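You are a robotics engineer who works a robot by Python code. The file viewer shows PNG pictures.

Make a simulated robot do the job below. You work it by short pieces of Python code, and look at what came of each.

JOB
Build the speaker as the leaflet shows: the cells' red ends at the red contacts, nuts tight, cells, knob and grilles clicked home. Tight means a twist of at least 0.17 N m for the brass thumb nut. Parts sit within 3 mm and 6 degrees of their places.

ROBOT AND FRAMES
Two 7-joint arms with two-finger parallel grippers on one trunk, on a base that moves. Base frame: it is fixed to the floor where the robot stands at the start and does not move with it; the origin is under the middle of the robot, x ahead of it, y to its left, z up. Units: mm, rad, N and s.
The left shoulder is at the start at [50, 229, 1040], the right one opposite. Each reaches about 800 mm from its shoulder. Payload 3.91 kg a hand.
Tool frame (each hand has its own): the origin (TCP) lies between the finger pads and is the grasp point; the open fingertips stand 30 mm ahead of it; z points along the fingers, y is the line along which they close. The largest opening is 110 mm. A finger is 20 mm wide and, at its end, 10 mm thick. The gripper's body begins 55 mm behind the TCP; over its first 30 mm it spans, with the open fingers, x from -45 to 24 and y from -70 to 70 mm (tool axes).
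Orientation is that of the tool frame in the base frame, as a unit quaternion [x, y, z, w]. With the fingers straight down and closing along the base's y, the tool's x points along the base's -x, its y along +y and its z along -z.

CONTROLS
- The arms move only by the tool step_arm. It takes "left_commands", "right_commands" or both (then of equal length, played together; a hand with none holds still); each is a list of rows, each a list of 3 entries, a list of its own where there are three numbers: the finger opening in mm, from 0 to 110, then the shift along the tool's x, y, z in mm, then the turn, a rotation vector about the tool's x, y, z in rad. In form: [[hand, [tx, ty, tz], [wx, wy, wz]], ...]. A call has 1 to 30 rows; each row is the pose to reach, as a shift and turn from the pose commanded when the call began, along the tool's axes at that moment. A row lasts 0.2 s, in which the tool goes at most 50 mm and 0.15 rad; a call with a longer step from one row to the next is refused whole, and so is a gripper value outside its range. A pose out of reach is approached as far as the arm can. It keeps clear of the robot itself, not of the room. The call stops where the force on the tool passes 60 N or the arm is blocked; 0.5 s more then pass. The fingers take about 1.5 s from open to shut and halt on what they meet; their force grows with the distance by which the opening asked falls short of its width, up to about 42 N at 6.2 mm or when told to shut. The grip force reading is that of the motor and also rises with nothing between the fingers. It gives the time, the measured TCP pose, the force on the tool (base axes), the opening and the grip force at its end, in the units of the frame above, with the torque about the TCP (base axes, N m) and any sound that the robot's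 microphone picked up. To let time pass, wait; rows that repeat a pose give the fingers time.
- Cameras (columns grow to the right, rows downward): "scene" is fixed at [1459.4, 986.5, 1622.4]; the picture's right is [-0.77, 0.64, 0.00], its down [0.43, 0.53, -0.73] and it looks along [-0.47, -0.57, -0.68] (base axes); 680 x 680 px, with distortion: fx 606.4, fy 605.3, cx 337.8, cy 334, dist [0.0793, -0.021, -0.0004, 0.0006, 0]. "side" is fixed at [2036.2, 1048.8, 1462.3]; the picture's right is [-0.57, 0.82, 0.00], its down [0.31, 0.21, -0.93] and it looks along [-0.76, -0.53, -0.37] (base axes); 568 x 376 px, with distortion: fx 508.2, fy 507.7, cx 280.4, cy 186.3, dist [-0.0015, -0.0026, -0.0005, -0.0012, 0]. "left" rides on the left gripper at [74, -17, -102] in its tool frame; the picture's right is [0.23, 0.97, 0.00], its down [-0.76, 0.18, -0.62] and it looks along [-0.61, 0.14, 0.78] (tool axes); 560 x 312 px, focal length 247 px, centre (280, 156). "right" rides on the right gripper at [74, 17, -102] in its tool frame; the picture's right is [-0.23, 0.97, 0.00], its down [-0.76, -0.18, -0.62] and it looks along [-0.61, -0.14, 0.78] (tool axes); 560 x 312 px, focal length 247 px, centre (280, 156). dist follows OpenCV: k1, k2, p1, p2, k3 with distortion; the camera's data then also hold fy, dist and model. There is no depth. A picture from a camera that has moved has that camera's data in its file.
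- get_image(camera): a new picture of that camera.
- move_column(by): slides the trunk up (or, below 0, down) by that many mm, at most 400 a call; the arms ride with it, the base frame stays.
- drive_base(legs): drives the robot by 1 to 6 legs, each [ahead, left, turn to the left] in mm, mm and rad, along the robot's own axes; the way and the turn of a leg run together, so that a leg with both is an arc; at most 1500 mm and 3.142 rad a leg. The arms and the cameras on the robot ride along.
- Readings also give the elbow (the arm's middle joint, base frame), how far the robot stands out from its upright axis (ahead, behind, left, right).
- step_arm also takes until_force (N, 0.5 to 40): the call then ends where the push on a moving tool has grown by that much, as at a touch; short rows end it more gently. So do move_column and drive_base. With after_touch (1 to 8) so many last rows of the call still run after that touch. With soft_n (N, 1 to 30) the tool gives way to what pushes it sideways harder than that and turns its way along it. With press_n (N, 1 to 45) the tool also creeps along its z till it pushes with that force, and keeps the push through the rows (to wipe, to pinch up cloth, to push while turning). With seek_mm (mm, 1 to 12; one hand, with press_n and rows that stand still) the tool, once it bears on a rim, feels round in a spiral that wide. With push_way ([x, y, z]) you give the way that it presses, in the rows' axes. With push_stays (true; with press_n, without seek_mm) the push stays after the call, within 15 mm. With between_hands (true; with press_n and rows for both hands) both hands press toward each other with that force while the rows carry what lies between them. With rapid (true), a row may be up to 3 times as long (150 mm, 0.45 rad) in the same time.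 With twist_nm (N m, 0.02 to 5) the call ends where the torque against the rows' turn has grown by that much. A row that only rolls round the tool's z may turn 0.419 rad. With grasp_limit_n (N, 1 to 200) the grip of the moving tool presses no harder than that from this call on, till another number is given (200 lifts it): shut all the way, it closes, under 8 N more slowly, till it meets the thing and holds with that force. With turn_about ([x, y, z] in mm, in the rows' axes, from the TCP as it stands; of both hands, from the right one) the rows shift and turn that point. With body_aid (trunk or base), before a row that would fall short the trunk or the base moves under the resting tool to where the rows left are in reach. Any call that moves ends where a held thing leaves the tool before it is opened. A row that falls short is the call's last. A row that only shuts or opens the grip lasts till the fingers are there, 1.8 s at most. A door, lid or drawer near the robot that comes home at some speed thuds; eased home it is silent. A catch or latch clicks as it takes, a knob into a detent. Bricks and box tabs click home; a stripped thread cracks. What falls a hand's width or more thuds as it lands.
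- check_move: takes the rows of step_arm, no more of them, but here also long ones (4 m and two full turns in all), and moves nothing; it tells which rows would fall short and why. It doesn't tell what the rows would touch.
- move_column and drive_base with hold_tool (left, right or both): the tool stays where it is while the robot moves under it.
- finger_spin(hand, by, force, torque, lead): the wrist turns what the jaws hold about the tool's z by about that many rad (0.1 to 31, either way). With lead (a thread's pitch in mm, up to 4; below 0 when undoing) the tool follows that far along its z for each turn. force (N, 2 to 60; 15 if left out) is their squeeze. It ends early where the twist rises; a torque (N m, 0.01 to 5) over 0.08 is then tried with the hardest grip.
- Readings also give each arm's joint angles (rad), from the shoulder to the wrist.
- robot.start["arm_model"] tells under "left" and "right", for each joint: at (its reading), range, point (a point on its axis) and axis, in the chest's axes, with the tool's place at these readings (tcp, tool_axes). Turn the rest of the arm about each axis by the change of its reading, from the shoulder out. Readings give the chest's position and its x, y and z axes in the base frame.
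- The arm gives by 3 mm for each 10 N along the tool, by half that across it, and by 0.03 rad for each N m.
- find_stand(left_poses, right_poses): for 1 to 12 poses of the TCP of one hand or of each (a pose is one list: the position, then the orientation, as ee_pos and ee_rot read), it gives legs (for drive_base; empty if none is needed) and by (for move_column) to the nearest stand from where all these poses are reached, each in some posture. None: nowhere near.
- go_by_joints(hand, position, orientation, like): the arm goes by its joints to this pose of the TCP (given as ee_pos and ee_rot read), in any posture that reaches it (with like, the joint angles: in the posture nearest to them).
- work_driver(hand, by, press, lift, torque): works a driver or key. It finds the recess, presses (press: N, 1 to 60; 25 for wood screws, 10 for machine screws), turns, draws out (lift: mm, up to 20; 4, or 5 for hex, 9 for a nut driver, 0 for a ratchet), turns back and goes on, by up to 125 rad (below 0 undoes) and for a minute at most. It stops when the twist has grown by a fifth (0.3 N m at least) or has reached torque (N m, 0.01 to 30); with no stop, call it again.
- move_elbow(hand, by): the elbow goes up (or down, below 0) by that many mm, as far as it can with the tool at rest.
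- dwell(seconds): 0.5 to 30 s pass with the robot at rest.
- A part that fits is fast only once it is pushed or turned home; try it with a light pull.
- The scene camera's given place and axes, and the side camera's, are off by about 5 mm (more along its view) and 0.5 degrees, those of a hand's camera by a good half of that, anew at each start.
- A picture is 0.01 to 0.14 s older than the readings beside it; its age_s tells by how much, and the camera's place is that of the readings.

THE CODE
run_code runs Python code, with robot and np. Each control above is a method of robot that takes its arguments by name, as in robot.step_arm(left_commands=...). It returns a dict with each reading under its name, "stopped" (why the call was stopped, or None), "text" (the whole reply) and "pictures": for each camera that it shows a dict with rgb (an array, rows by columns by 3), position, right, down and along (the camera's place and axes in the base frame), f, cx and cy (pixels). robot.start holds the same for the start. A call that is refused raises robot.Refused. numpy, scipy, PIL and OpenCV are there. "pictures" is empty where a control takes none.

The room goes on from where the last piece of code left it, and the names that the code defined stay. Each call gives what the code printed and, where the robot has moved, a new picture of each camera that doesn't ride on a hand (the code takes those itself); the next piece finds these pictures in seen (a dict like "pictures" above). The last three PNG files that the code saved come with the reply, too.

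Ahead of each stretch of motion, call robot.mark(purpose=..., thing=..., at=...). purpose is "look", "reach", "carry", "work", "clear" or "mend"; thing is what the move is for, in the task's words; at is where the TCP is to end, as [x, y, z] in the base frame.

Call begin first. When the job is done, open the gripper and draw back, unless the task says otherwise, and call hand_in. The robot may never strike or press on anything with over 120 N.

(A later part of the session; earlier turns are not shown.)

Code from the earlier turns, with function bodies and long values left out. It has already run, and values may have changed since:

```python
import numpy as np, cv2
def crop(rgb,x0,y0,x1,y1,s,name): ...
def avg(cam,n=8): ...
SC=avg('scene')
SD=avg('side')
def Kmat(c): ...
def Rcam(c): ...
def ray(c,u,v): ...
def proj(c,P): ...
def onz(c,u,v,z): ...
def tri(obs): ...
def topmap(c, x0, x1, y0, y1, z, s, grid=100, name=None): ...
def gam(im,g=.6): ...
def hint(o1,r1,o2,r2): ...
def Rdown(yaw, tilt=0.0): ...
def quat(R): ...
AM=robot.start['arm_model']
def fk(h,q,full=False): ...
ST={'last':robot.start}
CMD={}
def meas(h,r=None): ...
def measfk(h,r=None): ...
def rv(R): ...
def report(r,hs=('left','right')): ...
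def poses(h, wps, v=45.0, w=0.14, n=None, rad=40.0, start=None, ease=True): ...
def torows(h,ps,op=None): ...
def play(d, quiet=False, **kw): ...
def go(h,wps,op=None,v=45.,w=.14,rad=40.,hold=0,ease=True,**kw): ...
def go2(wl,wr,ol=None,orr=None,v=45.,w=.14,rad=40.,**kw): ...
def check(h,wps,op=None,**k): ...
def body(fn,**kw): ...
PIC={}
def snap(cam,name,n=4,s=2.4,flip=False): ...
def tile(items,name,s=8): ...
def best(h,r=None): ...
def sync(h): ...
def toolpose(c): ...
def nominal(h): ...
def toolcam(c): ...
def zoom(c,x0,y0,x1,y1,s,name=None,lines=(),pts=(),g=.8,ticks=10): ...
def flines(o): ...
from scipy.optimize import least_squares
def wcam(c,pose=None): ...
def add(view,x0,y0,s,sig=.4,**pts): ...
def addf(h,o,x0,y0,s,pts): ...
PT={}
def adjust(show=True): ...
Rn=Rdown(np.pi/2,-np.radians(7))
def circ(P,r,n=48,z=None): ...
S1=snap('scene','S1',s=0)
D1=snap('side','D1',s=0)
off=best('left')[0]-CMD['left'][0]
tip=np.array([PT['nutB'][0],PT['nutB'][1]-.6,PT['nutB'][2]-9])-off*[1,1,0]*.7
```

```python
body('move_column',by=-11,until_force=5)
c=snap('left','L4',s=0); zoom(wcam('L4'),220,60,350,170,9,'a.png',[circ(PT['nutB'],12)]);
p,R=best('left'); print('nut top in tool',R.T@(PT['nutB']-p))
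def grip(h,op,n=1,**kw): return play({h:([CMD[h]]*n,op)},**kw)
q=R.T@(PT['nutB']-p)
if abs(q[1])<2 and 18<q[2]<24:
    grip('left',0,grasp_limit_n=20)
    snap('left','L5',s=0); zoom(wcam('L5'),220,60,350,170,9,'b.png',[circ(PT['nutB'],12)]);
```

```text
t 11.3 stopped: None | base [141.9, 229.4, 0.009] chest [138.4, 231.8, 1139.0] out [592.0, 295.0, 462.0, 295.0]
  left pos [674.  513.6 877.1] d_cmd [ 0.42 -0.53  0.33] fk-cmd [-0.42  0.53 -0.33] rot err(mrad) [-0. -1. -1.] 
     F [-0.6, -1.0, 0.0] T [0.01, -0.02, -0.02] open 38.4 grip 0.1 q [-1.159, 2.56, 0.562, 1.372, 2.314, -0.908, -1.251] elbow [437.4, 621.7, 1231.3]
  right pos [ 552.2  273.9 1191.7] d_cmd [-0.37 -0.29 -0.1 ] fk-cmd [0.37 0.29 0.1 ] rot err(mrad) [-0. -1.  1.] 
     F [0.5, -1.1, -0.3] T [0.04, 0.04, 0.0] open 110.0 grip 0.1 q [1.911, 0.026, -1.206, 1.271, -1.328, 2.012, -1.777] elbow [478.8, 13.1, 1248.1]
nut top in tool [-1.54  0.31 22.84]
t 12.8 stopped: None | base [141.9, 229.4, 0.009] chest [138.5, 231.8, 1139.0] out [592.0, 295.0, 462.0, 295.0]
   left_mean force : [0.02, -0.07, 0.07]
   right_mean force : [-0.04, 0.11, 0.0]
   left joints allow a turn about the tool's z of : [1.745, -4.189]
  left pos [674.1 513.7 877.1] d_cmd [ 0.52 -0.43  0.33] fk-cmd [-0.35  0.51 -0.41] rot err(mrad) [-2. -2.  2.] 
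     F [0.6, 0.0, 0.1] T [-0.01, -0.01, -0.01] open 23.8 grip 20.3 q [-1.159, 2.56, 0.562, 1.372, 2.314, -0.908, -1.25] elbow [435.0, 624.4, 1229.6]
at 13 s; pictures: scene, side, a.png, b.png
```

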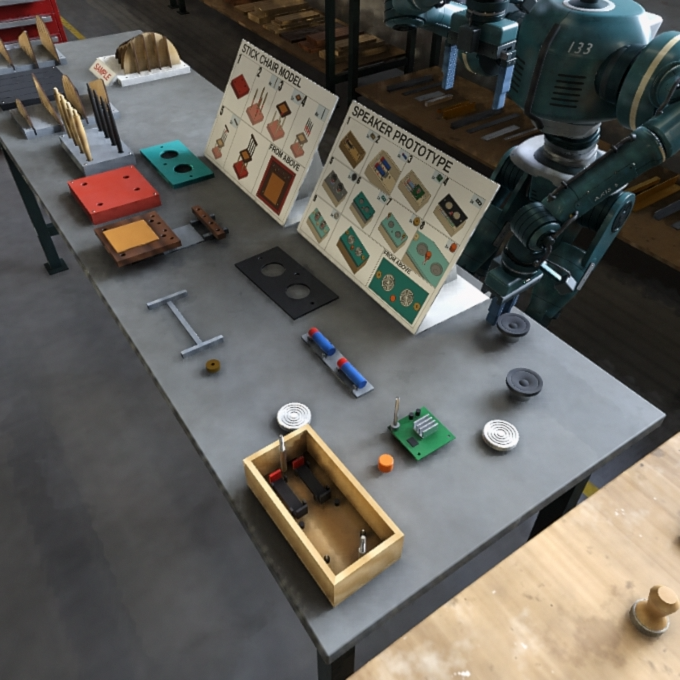

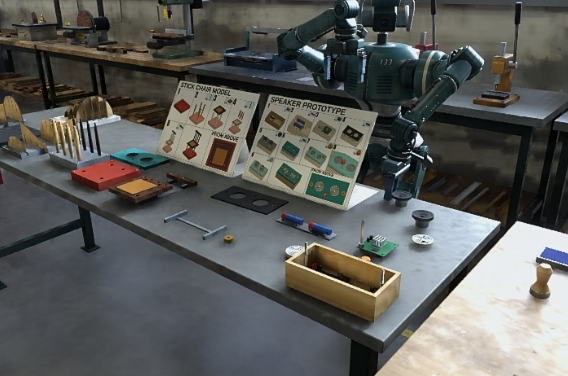

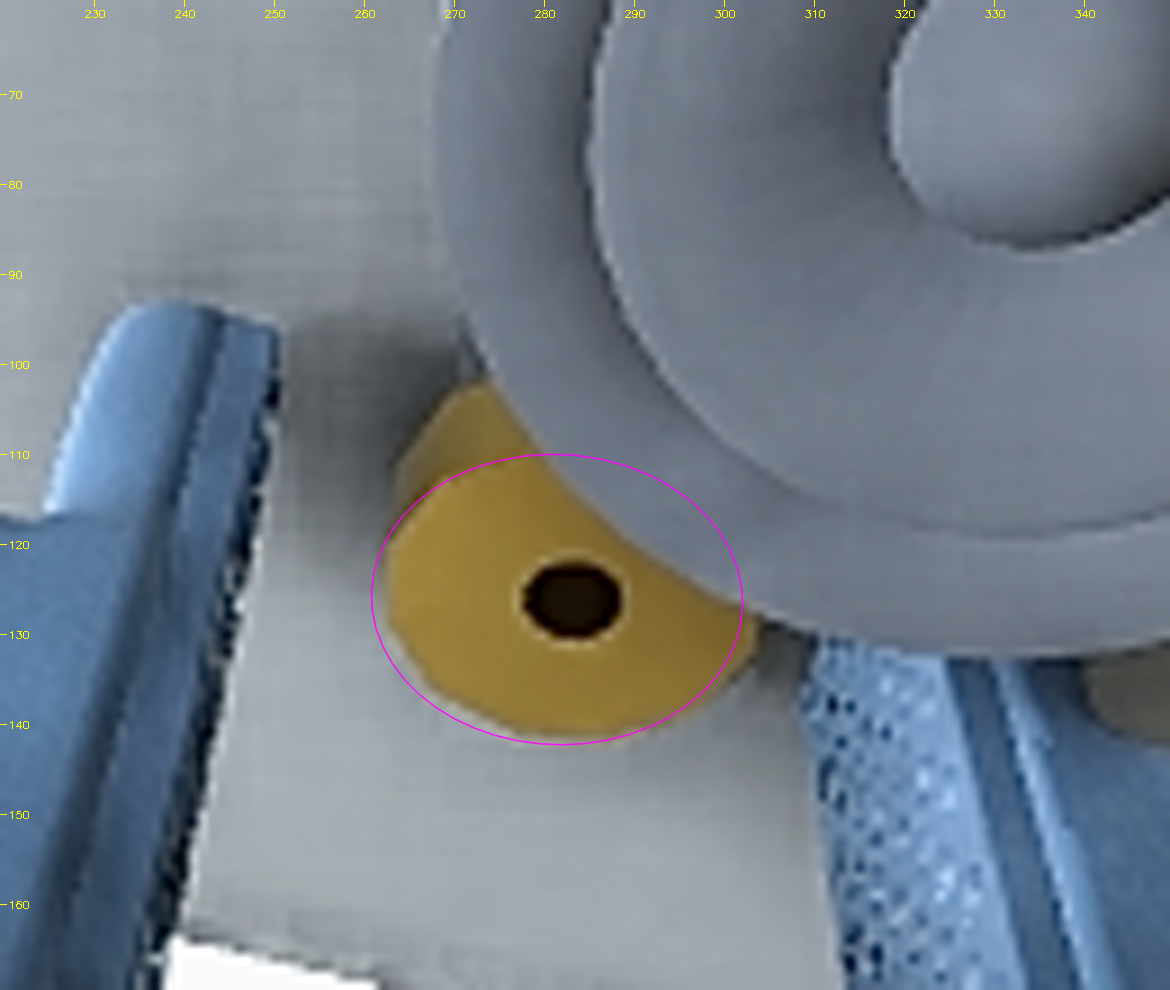

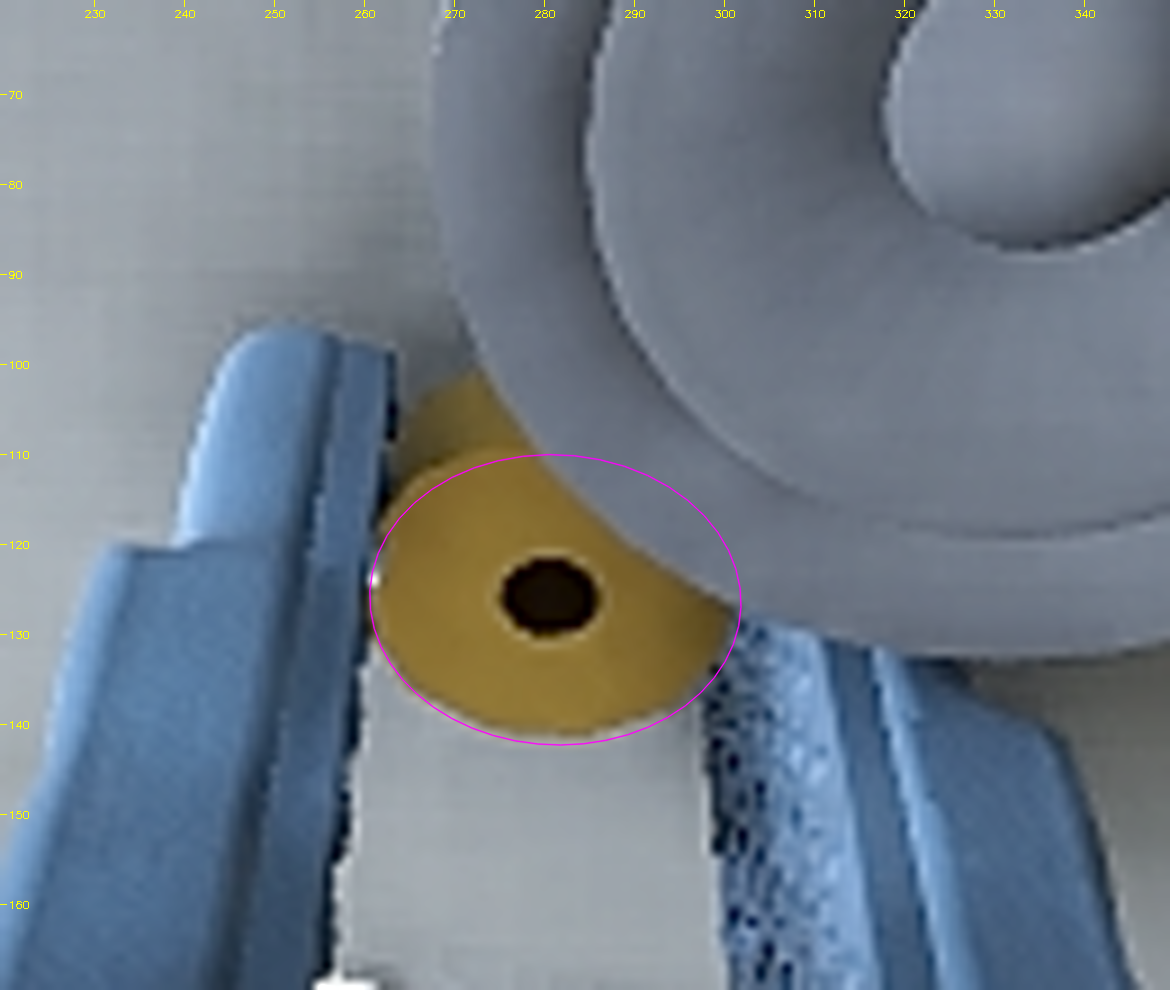

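```python
p,R=best('left'); NUT_R=R.copy()
NUT_T=onz(toolcam(PIC['L5']),220+550/9-.5,60+596/9-.5,22.8); print('nut top in tool',NUT_T,'axis',R.T@[0,0,-1])
def ik(h,p,R,q0,elb=None,w=.02):
    lo,hi=np.array(AM[h]['range']).T; q0=np.clip(q0,lo+1e-3,hi-1e-3)
    def f(q):
        P,RR,pts=fk(h,q,True); r=[P-p,300*rv(RR@R.T),w*(q-q0)]
        if elb is not None: r.append([.02*(pts[3][2]-elb)])
        return np.concatenate(r)
    s=least_squares(f,q0,bounds=(lo,hi)); P,RR,pts=fk(h,s.x,True)
    return s.x,np.linalg.norm(P-p),pts[3]
def chest(r=None):
    r=r or ST['last']; C=np.array(r['chest axes']).T; u,s,vt=np.linalg.svd(C); return np.array(r['chest position']),u@vt
for pp in [(380,330,0),(400,260,0),(420,230,0)]:
    for e in (90,130):
        print(pp,ik('left',np.array(pp,float),Rdown(2.2,-np.radians(7)),np.array([2,.8,-2,1.7,2,-1.7,0]),e))
c0,C=chest()
wr=[(c0+C@[500,-30,60],C@Rdown(np.pi,-np.radians(45)))]
print(wr[0][1][:,2])
check('right',wr)
wl=[(p+[0,-2,60],None),(p+[-110,90,170],None)]
check('left',wl)
```

```text
nut top in tool [-0.72 -0.32 22.8 ] axis [ 0.13 -0.    0.99]
(380, 330, 0) (array([ 2.44,  1.22, -1.97,  1.9 ,  2.02, -1.76, -0.25]), np.float64(2.0469298127792013e-06), array([135.39, 513.83,  90.  ]))
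(380, 330, 0) (array([ 2.78,  1.13, -2.4 ,  1.9 ,  2.12, -1.62, -0.33]), np.float64(4.2192499598093635e-06), array([115.47, 503.47, 129.99]))
(400, 260, 0) (array([ 2.13,  1.05, -1.63,  1.89,  1.99, -1.76, -0.04]), np.float64(5.977437417963704e-07), array([195.09, 488.56,  90.  ]))
(400, 260, 0) (array([ 2.43,  1.01, -2.01,  1.89,  2.09, -1.61, -0.12]), np.float64(1.3392319431876764e-06), array([173.54, 482.69, 130.  ]))
(420, 230, 0) (array([ 2.04,  0.94, -1.55,  1.83,  1.95, -1.76,  0.01]), np.float64(7.581320680797297e-07), array([226.43, 468.36,  90.  ]))
(420, 230, 0) (array([ 2.3 ,  0.92, -1.88,  1.83,  2.06, -1.61, -0.06]), np.float64(5.839051926906586e-07), array([205.48, 464.47, 130.  ]))
[ 0.71  0.   -0.71]
check 8 rows: every row is in reach
check 7 rows: every row is in reach
at 13 s; pictures: scene, side
```

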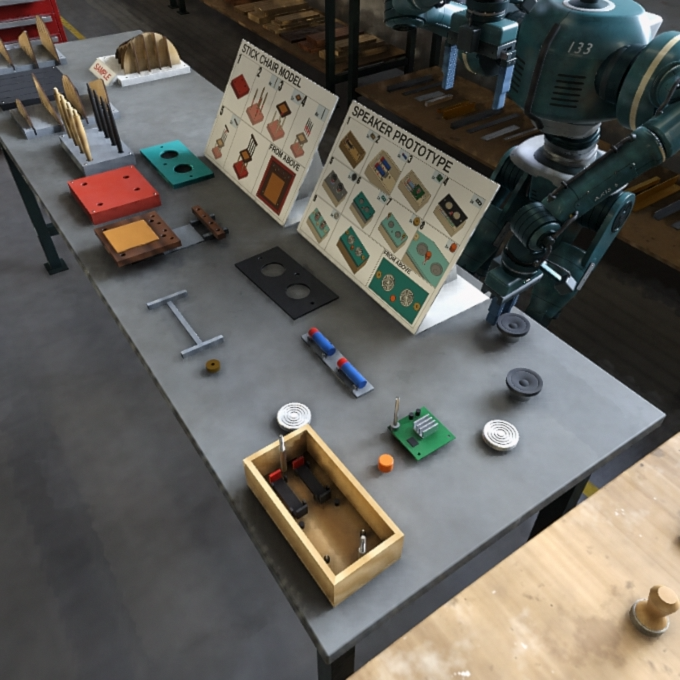

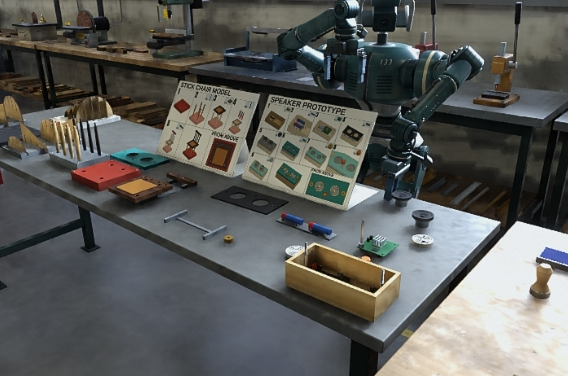

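```python
tgt=c0+C@[370,420,-70]
robot.mark(purpose='carry',thing='brass thumb nut, round the table to the box',at=list(tgt))
go2([(p+[0,-2,60],None),(tgt,C@Rdown(1.9,-np.radians(7)))],wr,rad=25)
q0=np.array(ST['last']['left_joint angles'])
for pp,e in [((400,260,0),90),((390,300,-10),80)]:
    q1,_,el=ik('left',np.array(pp,float),Rdown(2.2,-np.radians(7)),np.array([2,.8,-2,1.7,2,-1.7,0]),e); print(q1,el)
    for t in np.linspace(0,1,9):
        P,RR,pts=fk('left',q0+(q1-q0)*t,True); print(c0+C@P,RR[:,2],c0+C@pts[3])
snap('left','L6',s=1.8);snap('right','R1',s=1.8,flip=True);
```

```text
t 14.9 stopped: None | base [141.9, 229.4, 0.009] chest [138.5, 231.9, 1139.1] out [530.0, 295.0, 587.0, 374.0]
   left joints allow a turn about the tool's z of : [2.094, -4.363]
   right joints allow a turn about the tool's z of : [4.887, -1.222]
  left pos [ 506.3  651.  1066.5] d_cmd [-0.56 -2.24 -2.5 ] fk-cmd [ 0.39 -1.   -2.53] rot err(mrad) [-1.  1.  7.] 
     F [-0.5, 0.3, -0.8] T [0.02, 0.0, 0.01] open 23.8 grip 20.6 q [-0.033, 1.918, 0.15, 1.866, 2.032, -1.503, -0.909] elbow [210.7, 752.3, 1244.1]
  right pos [ 639.6  203.3 1200.2] d_cmd [ 0.99 -0.45  1.2 ] fk-cmd [1.84 0.24 0.86] rot err(mrad) [2. 1. 1.] 
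     F [0.0, -0.4, -0.3] T [0.01, 0.01, 0.0] open 110.0 grip 0.0 q [2.1, 0.365, -1.545, 1.747, -1.817, 1.546, -1.758] elbow [447.7, -89.3, 1291.6]
[ 2.13  1.05 -1.63  1.89  1.99 -1.76 -0.04] [195.09 488.56  90.  ]
[ 507.2   652.18 1066.37] [ 0.04 -0.11 -0.99] [ 209.86  751.58 1246.63]
[ 495.15  662.12 1060.98] [ 0.07 -0.21 -0.98] [ 188.91  762.55 1213.73]
[ 493.67  653.98 1052.76] [ 0.09 -0.3  -0.95] [ 186.26  769.12 1178.71]
[ 501.38  631.43 1048.63] [ 0.09 -0.38 -0.92] [ 200.76  771.22 1149.28]
[ 513.82  599.59 1052.74] [ 0.07 -0.43 -0.9 ] [ 228.32  768.91 1132.05]
[ 525.97  564.34 1065.75] [ 0.04 -0.43 -0.9 ] [ 262.58  762.39 1131.39]
[ 534.42  531.62 1085.8 ] [ 0.02 -0.37 -0.93] [ 296.02  751.98 1148.82]
[ 538.1   506.65 1110.57] [ 0.03 -0.26 -0.97] [ 321.15  738.06 1182.79]
[ 537.48  493.36 1139.  ] [ 0.07 -0.1  -0.99] [ 331.68  721.11 1229.  ]
[ 2.21  1.17 -1.73  1.92  1.97 -1.76 -0.15] [163.7  506.84  80.  ]
[ 507.2   652.18 1066.37] [ 0.04 -0.11 -0.99] [ 209.86  751.58 1246.63]
[ 493.21  664.57 1062.47] [ 0.07 -0.19 -0.98] [ 187.18  761.51 1217.79]
[ 488.9   660.17 1054.89] [ 0.09 -0.28 -0.96] [ 181.1   768.03 1186.01]
[ 493.59  642.42 1050.04] [ 0.09 -0.35 -0.93] [ 190.82  771.05 1158.39]
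[ 503.64  616.15 1052.12] [ 0.07 -0.39 -0.92] [ 212.83  770.64 1141.08]
[ 514.58  586.92 1062.32] [ 0.05 -0.39 -0.92] [ 241.49  766.96 1138.26]
[ 523.03  560.32 1079.56] [ 0.03 -0.34 -0.94] [ 270.01  760.28 1151.53]
[ 527.41  541.24 1102.1 ] [ 0.04 -0.24 -0.97] [ 291.54  750.93 1179.7 ]
[ 527.33  533.32 1129.  ] [ 0.07 -0.1  -0.99] [ 300.22  739.27 1219.  ]
at 15 s; pictures: scene, side, L6.png, R1.png
```

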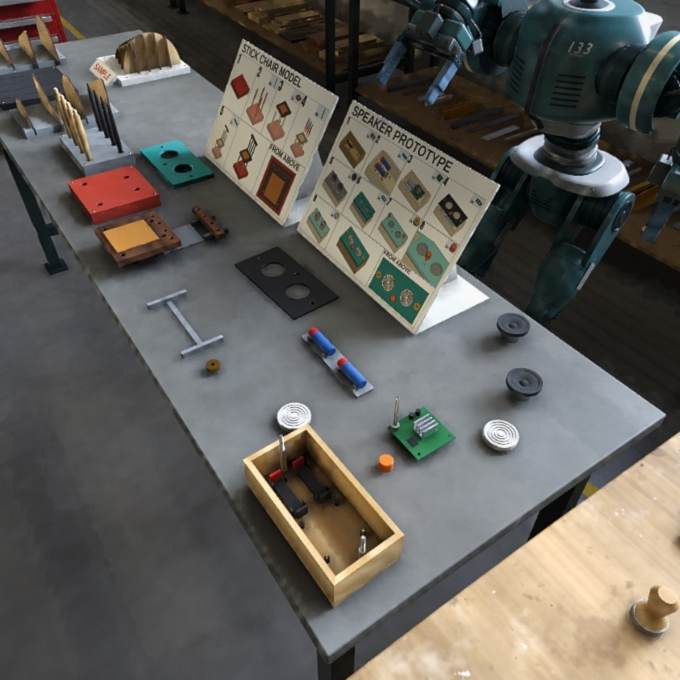

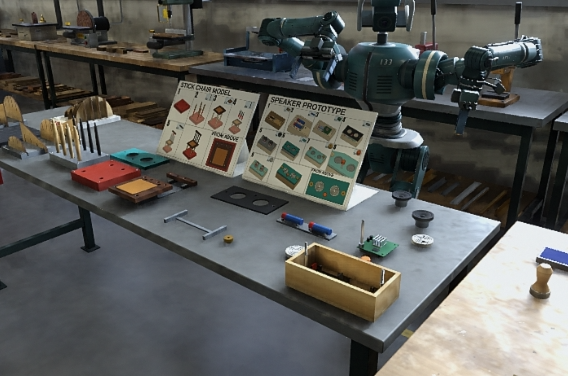

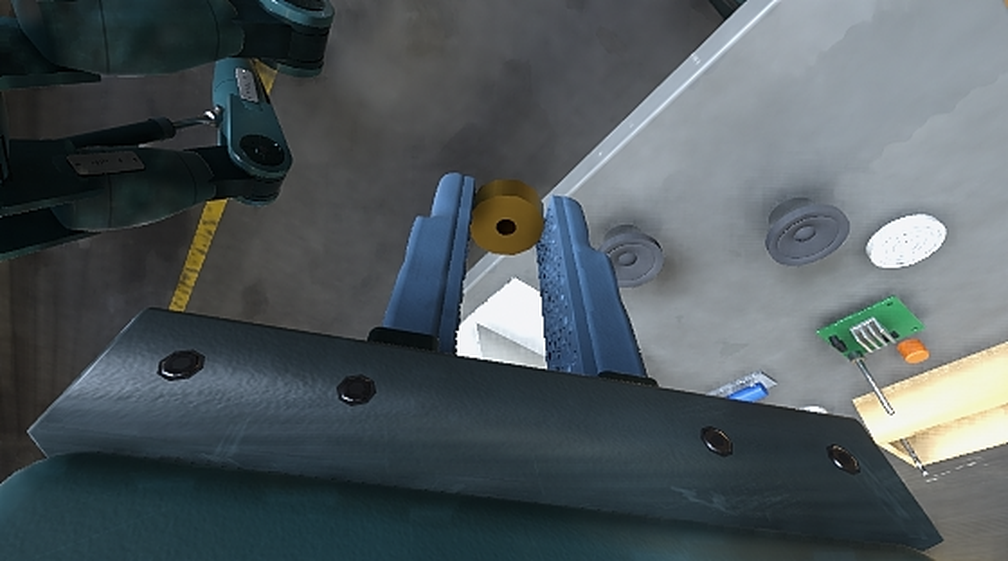

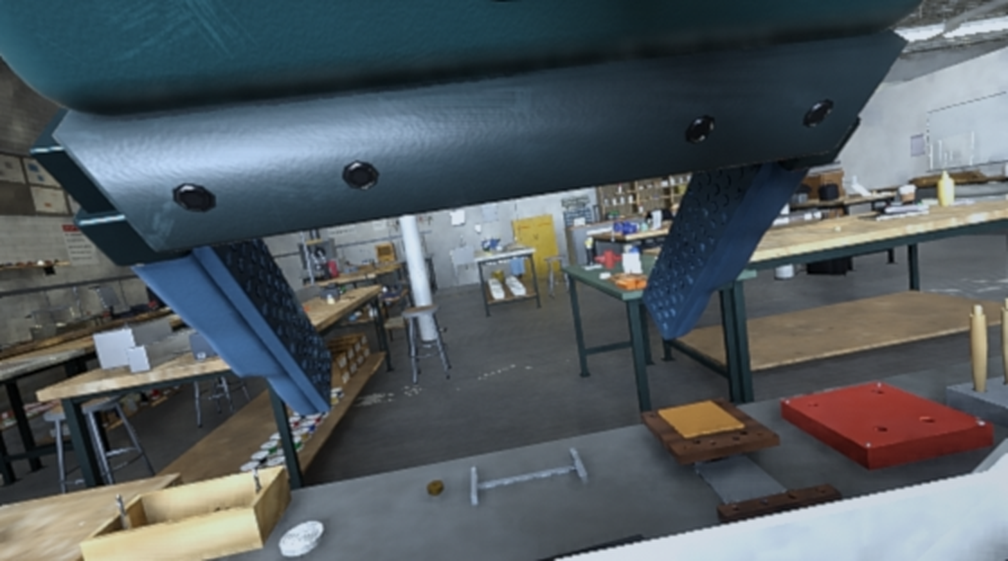

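```python
c=wcam('R1')
def fl(X,Y,s=1.8): return 559-(X/s-.5),311-(Y/s-.5)
for nm,X,Y,z in [('green leg far',585,376,0),('green top near',622,293,850),('wood R',745,258,900),('wood R2',1005,207,900),('wood L',38,392,850),('wood L2',270,345,850),('adj wood',180,476,840),('stool',415,380,0)]:
    print(nm,onz(c,*fl(X,Y),z))
pp=np.array([390,300,-10.]); Rl=Rdown(2.2,-np.radians(7))
q1,_,el=ik('left',pp,Rl,np.array([2,.8,-2,1.7,2,-1.7,0]),80)
body('go_by_joints',hand='left',position=list(c0+C@pp),orientation=list(quat(C@Rl)),like=list(q1))
def basepose():
    c0,C=chest(); return np.array([c0[0],c0[1],np.arctan2(C[1,0],C[0,0])])
def legs_to(ws,start=None):
    b=basepose() if start is None else start; L=[]
    for x,y,th in ws:
        d=(th-b[2]+np.pi)%(2*np.pi)-np.pi; m=b[2]+d/2; k=1/np.sinc(d/2/np.pi)
        dx,dy=x-b[0],y-b[1]; L.append([float(k*(np.cos(m)*dx+np.sin(m)*dy)),float(k*(-np.sin(m)*dx+np.cos(m)*dy)),float(d)]); b=np.array([x,y,th])
    return L
L=legs_to([(-10,-900,-.09),(-100,-1950,-.09)]); print(L)
body('drive_base',legs=L)
snap('right','R2',s=2.4,flip=True);snap('left','L7',s=1.8);
```

```text
green leg far [3668.15 -736.2     0.  ]
green top near [2327.11 -547.75  850.  ]
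wood R [ 2332.94 -1154.84   900.  ]
wood R2 [ 2387.74 -2693.1    900.  ]
wood L [2607.95 1936.15  850.  ]
wood L2 [2690.37 1038.01  850.  ]
adj wood [1436.16  782.56  840.  ]
stool [4443.87  582.22    0.  ]
t 19.6 stopped: None | base [141.9, 229.4, 0.009] chest [138.4, 231.8, 1139.5] out [530.0, 295.0, 571.0, 373.0]
  left pos [ 528.   532.5 1127.4] d_cmd [ 0.55 -0.54 -0.99] fk-cmd [-0.55  0.54  0.99] rot err(mrad) [ 1.  0. -0.] 
     F [-0.4, -0.5, -0.2] T [0.02, -0.01, 0.01] open 23.8 grip 20.4 q [2.131, 1.175, -1.642, 1.923, 1.953, -1.789, -0.138] elbow [303.5, 738.4, 1212.7]
  right pos [ 639.4  203.3 1199.9] d_cmd [-0.1  -0.52  0.31] fk-cmd [ 0.1   0.52 -0.31] rot err(mrad) [ 0. -0. -1.] 
     F [0.5, -0.3, 0.0] T [0.0, 0.02, 0.01] open 110.0 grip 0.1 q [2.112, 0.365, -1.56, 1.749, -1.805, 1.534, -1.754] elbow [444.9, -89.1, 1292.3]
[[-99.59013735365163, -1137.5558992250567, -0.09389998022718027], [4.736730686832104, -1053.839439090415, 0.0]]
t 39.1 stopped: None | base [-125.5, -1972.5, -0.121] chest [-125.2, -1975.2, 1138.6] out [530.0, 295.0, 571.0, 374.0]
  left pos [  296.1 -1723.2  1128.7] d_cmd [-0.72  0.01  0.22] fk-cmd [ 0.72 -0.01 -0.22] rot err(mrad) [ 0. -1.  0.] 
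     F [0.2, -0.2, -0.4] T [0.01, 0.0, 0.04] open 23.8 grip 20.3 q [2.129, 1.175, -1.641, 1.922, 1.953, -1.789, -0.131] elbow [103.0, -1494.3, 1209.0]
  right pos [  368.6 -2064.8  1198.4] d_cmd [-0.25 -0.04 -0.09] fk-cmd [0.25 0.04 0.09] rot err(mrad) [-1.  1.  0.] 
     F [0.0, -0.5, 0.2] T [0.03, -0.02, 0.01] open 110.0 grip 0.1 q [2.112, 0.367, -1.56, 1.749, -1.805, 1.534, -1.754] elbow [138.4, -2330.5, 1291.1]
at 39 s; pictures: scene, side, R2.png, L7.png
```

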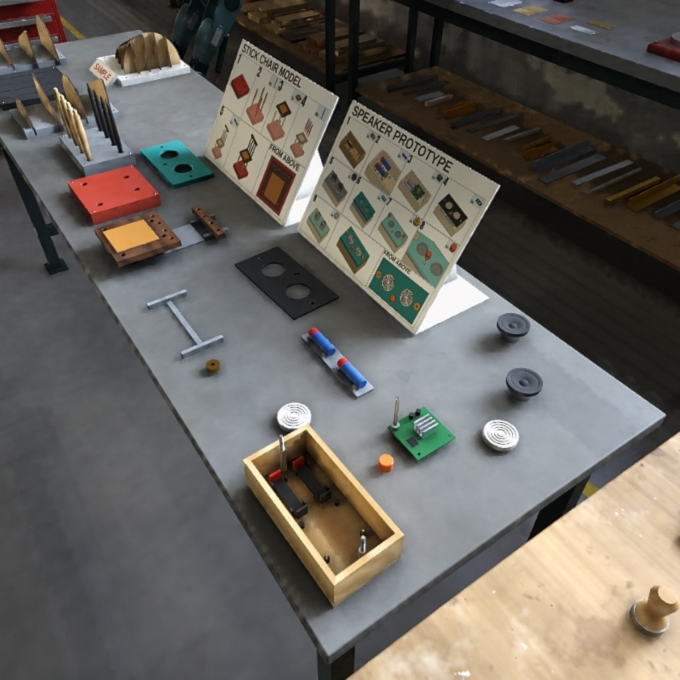

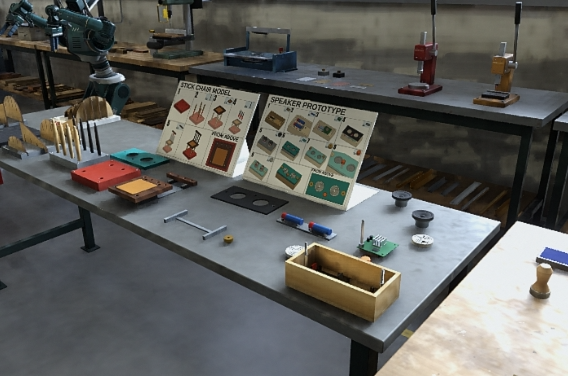

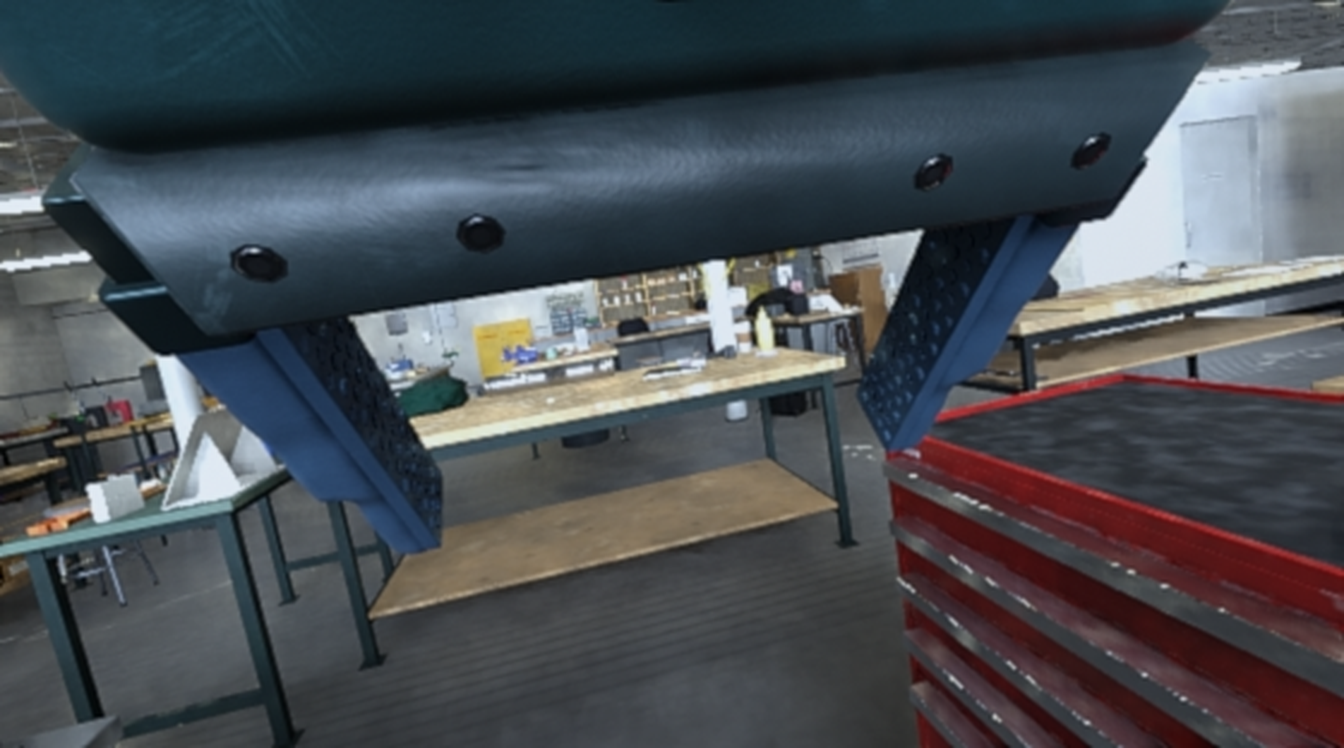

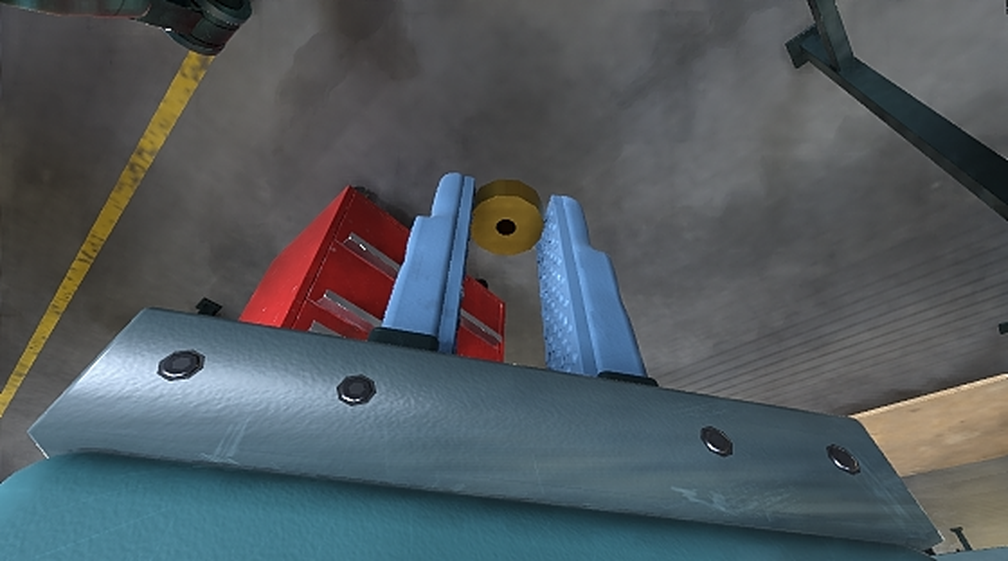

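```python
c=wcam('R2'); l=wcam('L7')
for nm,X,Y,z in [('wood leg L',372,664,0),('wood leg R',846,544,0),('wood top R',845,358,900),('green leg',288,738,0),('green corner',234,502,850),('table corner',117,718,841)]:
    print(nm,onz(c,*fl(X,Y,2.4),z))
for nm,X,Y,z in [('cab near',350,186,110),('cab far',505,300,110),('table leg',803,48,0)]:
    print(nm,onz(l,X/1.8-.5,Y/1.8-.5,z))
print(hint(*ray(c,*fl(890,440,2.4)),*ray(l,505/1.8,300/1.8)))
```

```text
wood leg L [ 2722.1  -1313.75     0.  ]
wood leg R [ 2547.23 -3346.93     0.  ]
wood top R [ 2185.25 -3236.65   900.  ]
green leg [ 2384.64 -1120.23     0.  ]
green corner [ 2190.33 -1222.83   850.  ]
table corner [ 1062.69 -1523.38   841.  ]
cab near [  378.59 -2535.94   110.  ]
cab far [ 1047.23 -2585.53   110.  ]
table leg [ 1024.57 -1460.5      0.  ]
(array([ 1073.83, -2610.63,   932.74]), array([ 1073.83, -2610.63,    81.64]))
at 39 s; pictures: none, as the robot has not moved
```

```python
robot.mark(purpose='carry',thing='brass thumb nut, round the table to the box',at=[1110,85,1128])
L=legs_to([(1100,-2050,-.09),(1600,-1600,1.47),(1680,-700,1.47)]); print(L)
body('drive_base',legs=L)
snap('right','R3',s=2.4,flip=True);snap('left','L8',s=1.8);
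```

```text
[[1226.3644286019066, 53.3397659845801, 0.028884801403092464], [745.380118480903, 31.9330405302491, 1.5600000000000005], [903.4819734707773, 10.969212066032085, 0.0]]
t 53.6 stopped: None | base [1741.8, -732.1, 1.418] chest [1741.6, -731.4, 1138.3] out [529.0, 295.0, 571.0, 373.0]
   cut short : leg 2
  left pos [1503.5 -301.2 1128.8] d_cmd [-0.25 -0.39  0.37] fk-cmd [ 0.25  0.39 -0.37] rot err(mrad) [-1.  0. -1.] 
     F [0.6, -0.4, -0.3] T [0.0, 0.02, -0.01] open 23.8 grip 19.9 q [2.129, 1.175, -1.641, 1.922, 1.953, -1.789, -0.131] elbow [1262.7, -488.2, 1211.0]
  right pos [1847.1 -240.4 1199.8] d_cmd [0.14 0.12 0.76] fk-cmd [-0.14 -0.12 -0.76] rot err(mrad) [ 0. -0. -1.] 
     F [0.3, 0.4, -0.9] T [0.03, 0.01, 0.04] open 110.0 grip 0.0 q [2.112, 0.365, -1.56, 1.749, -1.805, 1.534, -1.754] elbow [2104.8, -480.7, 1293.1]
at 54 s; pictures: scene, side, R3.png, L8.png
```

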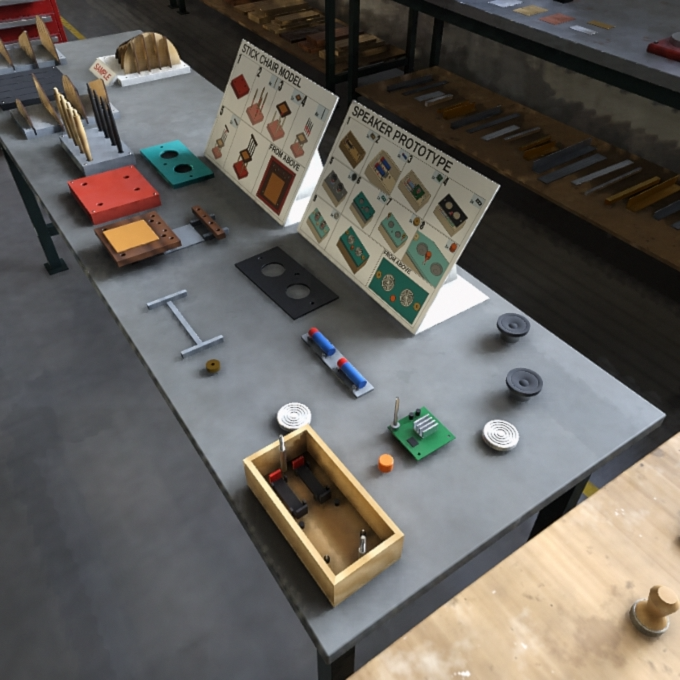

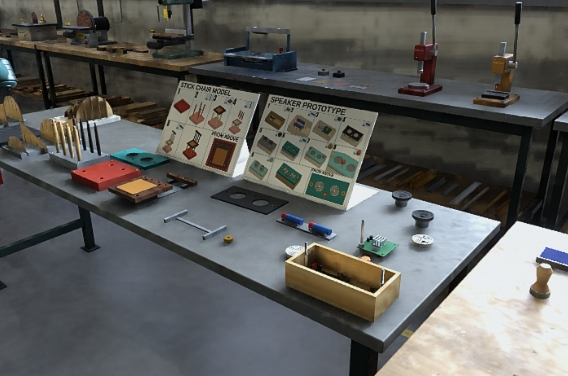

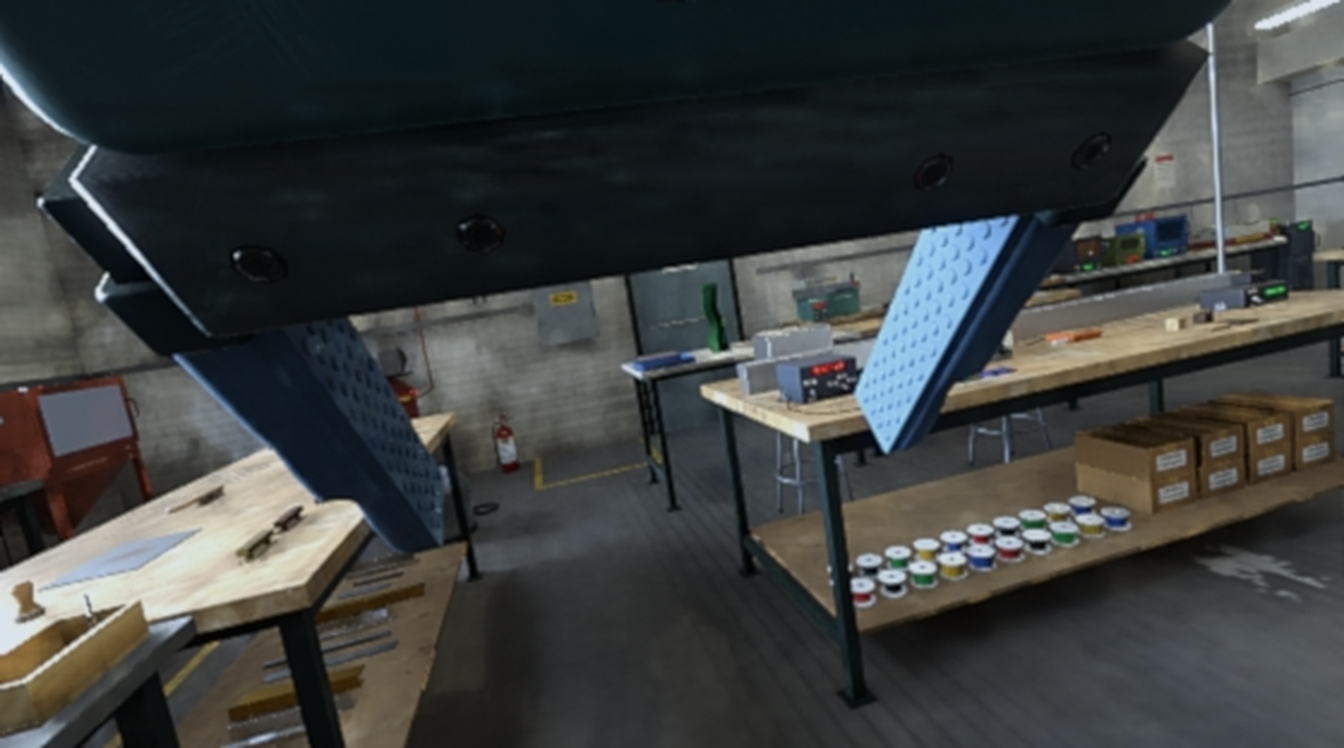

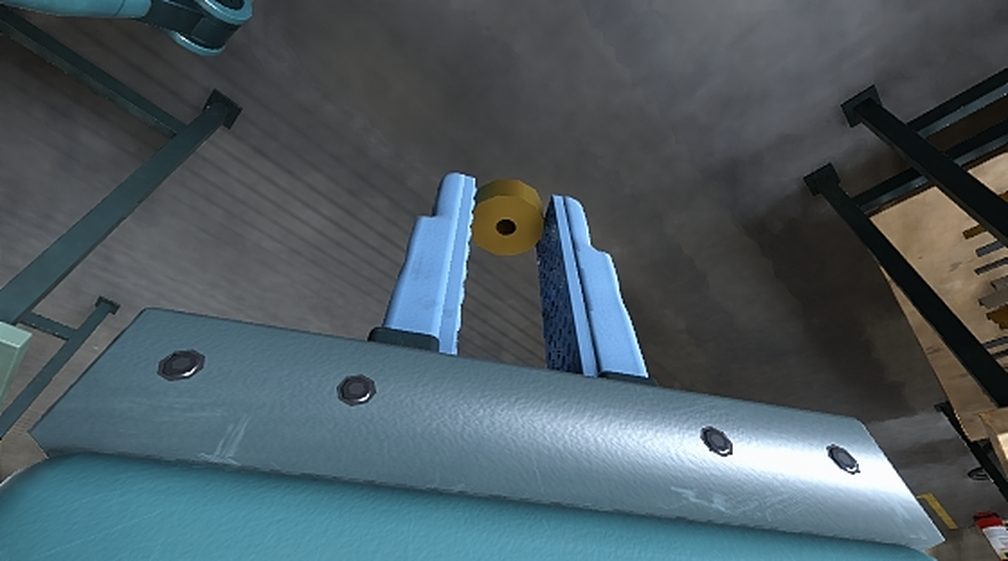

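```python
print([l for l in ST['last']['text'].split('\n') if 'leg' in l or 'sound' in l])
l=wcam('L8'); c=wcam('R3')
for nm,X,Y,z in [('table leg',862,106,0),('wood leg',822,178,0)]: print(nm,onz(l,X/1.8-.5,Y/1.8-.5,z))
print('wood corner',onz(c,*fl(305,580,2.4),841))
L=legs_to([(1780,130,1.52),(1560,350,3.04)]); print(L)
body('drive_base',legs=L)
snap('right','R4',s=2.4,flip=True);snap('left','L9',s=2.4);
```

```text
['cut short: leg 2']
table leg [1228.73  701.02    0.  ]
wood leg [1396.65  852.98    0.  ]
wood corner [1446.42  795.64  841.  ]
[[861.2198513238792, 49.26659604938468, 0.10179217986399891], [342.2312591970796, 26.126716326498183, 1.5199999999999996]]
t 61.9 stopped: None | base [1554.4, 342.1, 3.051] chest [1555.9, 342.5, 1139.0] out [530.0, 295.0, 571.0, 373.0]
   cut short : leg 2
  left pos [1142.    77.  1127.5] d_cmd [ 0.57 -0.52 -0.5 ] fk-cmd [-0.57  0.52  0.5 ] rot err(mrad) [ 0.  0. -1.] 
     F [0.1, -0.1, -0.6] T [0.0, 0.0, 0.0] open 23.7 grip 20.4 q [2.129, 1.175, -1.641, 1.922, 1.953, -1.789, -0.131] elbow [1345.4, -145.1, 1211.9]
  right pos [1059.1  416.6 1198.9] d_cmd [-0.15  0.1   0.13] fk-cmd [ 0.15 -0.1  -0.13] rot err(mrad) [ 0.  0. -1.] 
     F [-0.9, 0.1, 0.3] T [0.0, 0.01, -0.01] open 110.0 grip 0.0 q [2.112, 0.365, -1.56, 1.749, -1.805, 1.534, -1.754] elbow [1283.4, 688.7, 1291.3]
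at 62 s; pictures: scene, side, R4.png, L9.png
```

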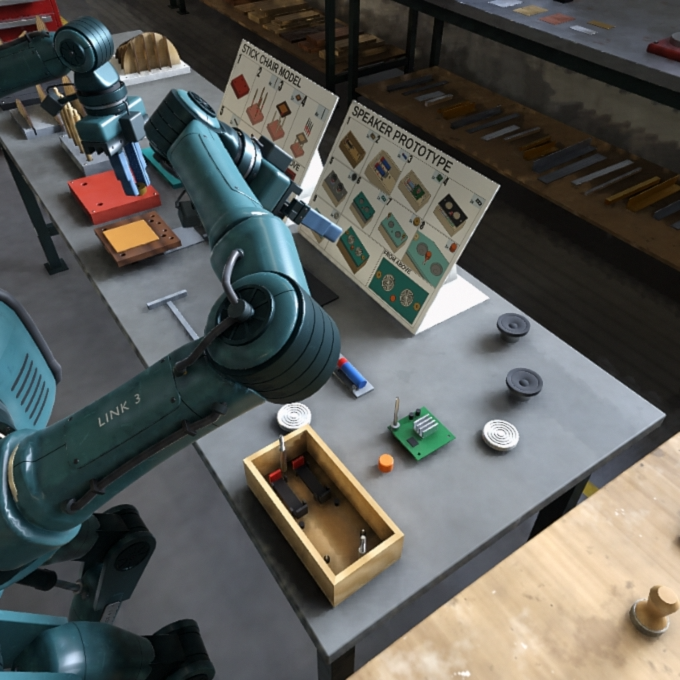

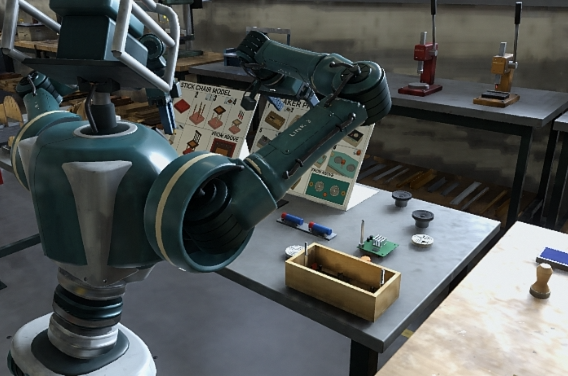

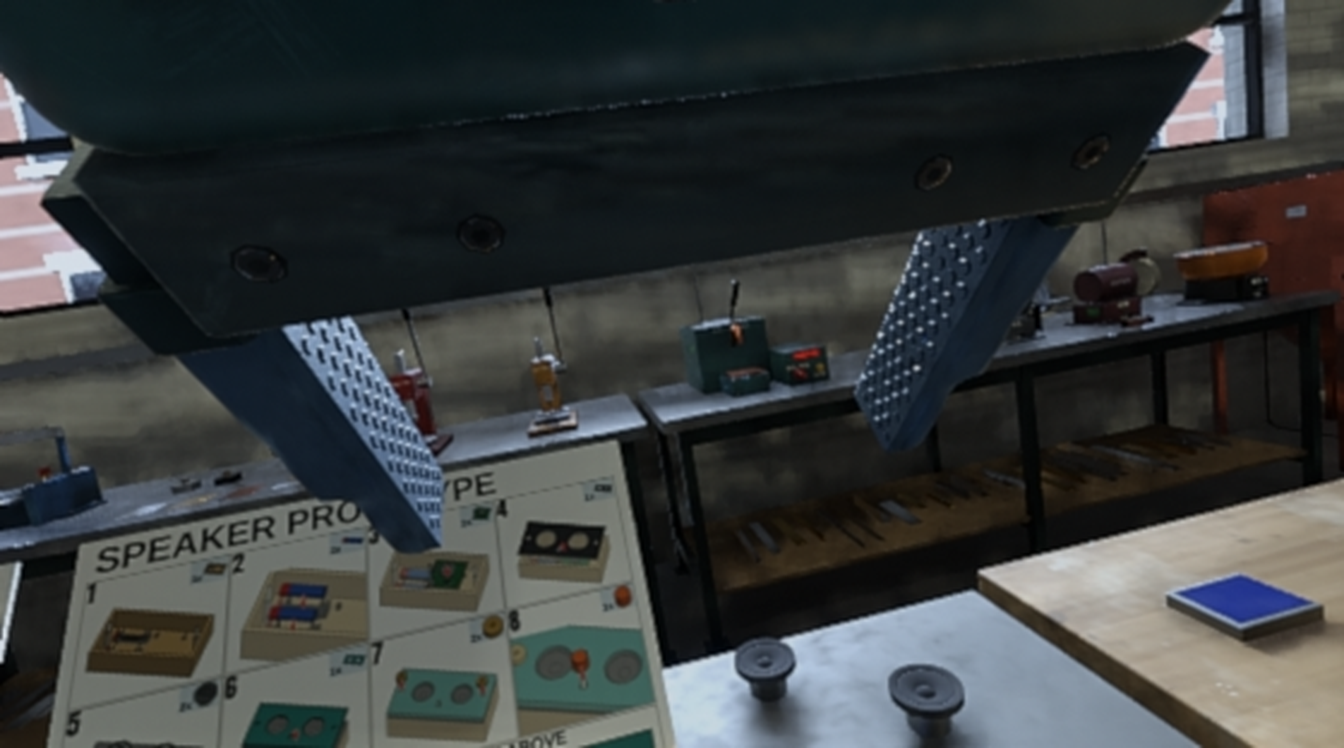

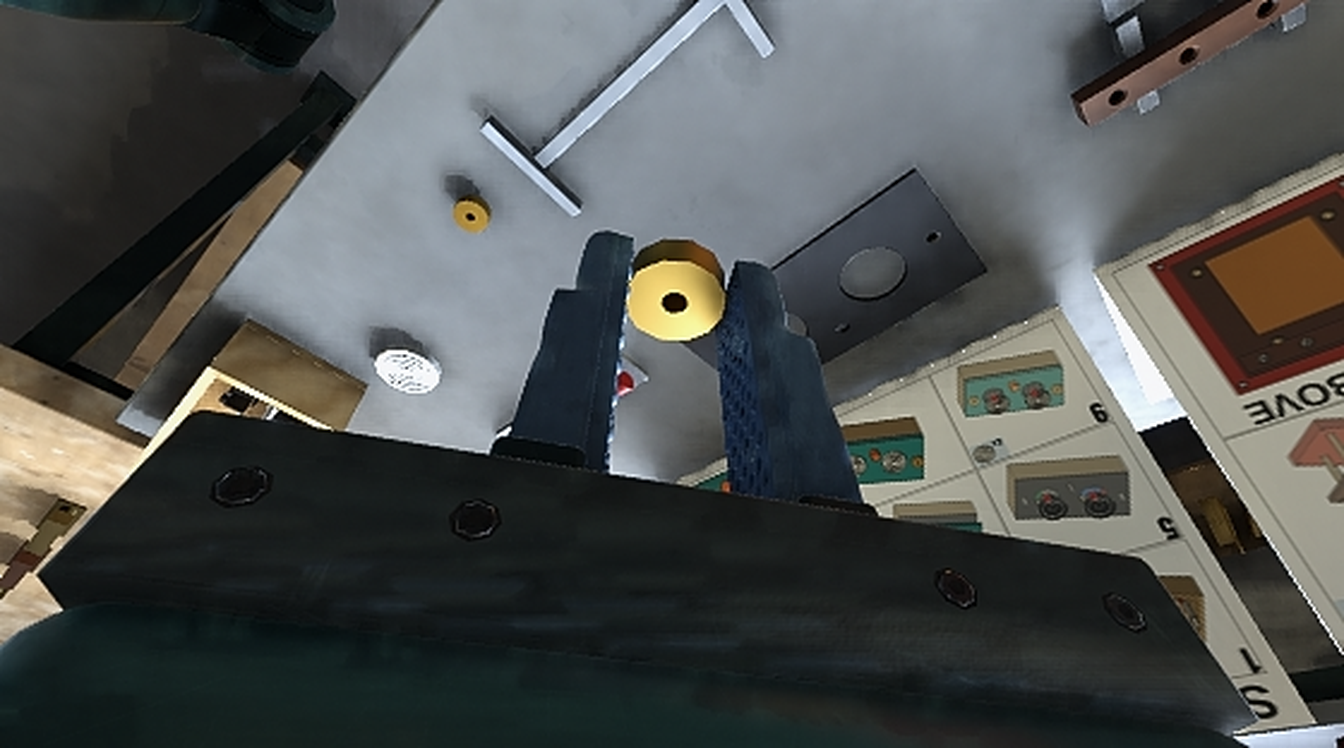

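```python
zoom(PIC['L9'],40,0,270,190,6,'a.png');
zoom(PIC['L9'],280,0,480,170,6,'b.png');
zoom(SC,135,275,330,480,6,'c.png');
```

```text
at 62 s; pictures: a.png, b.png, c.png
```

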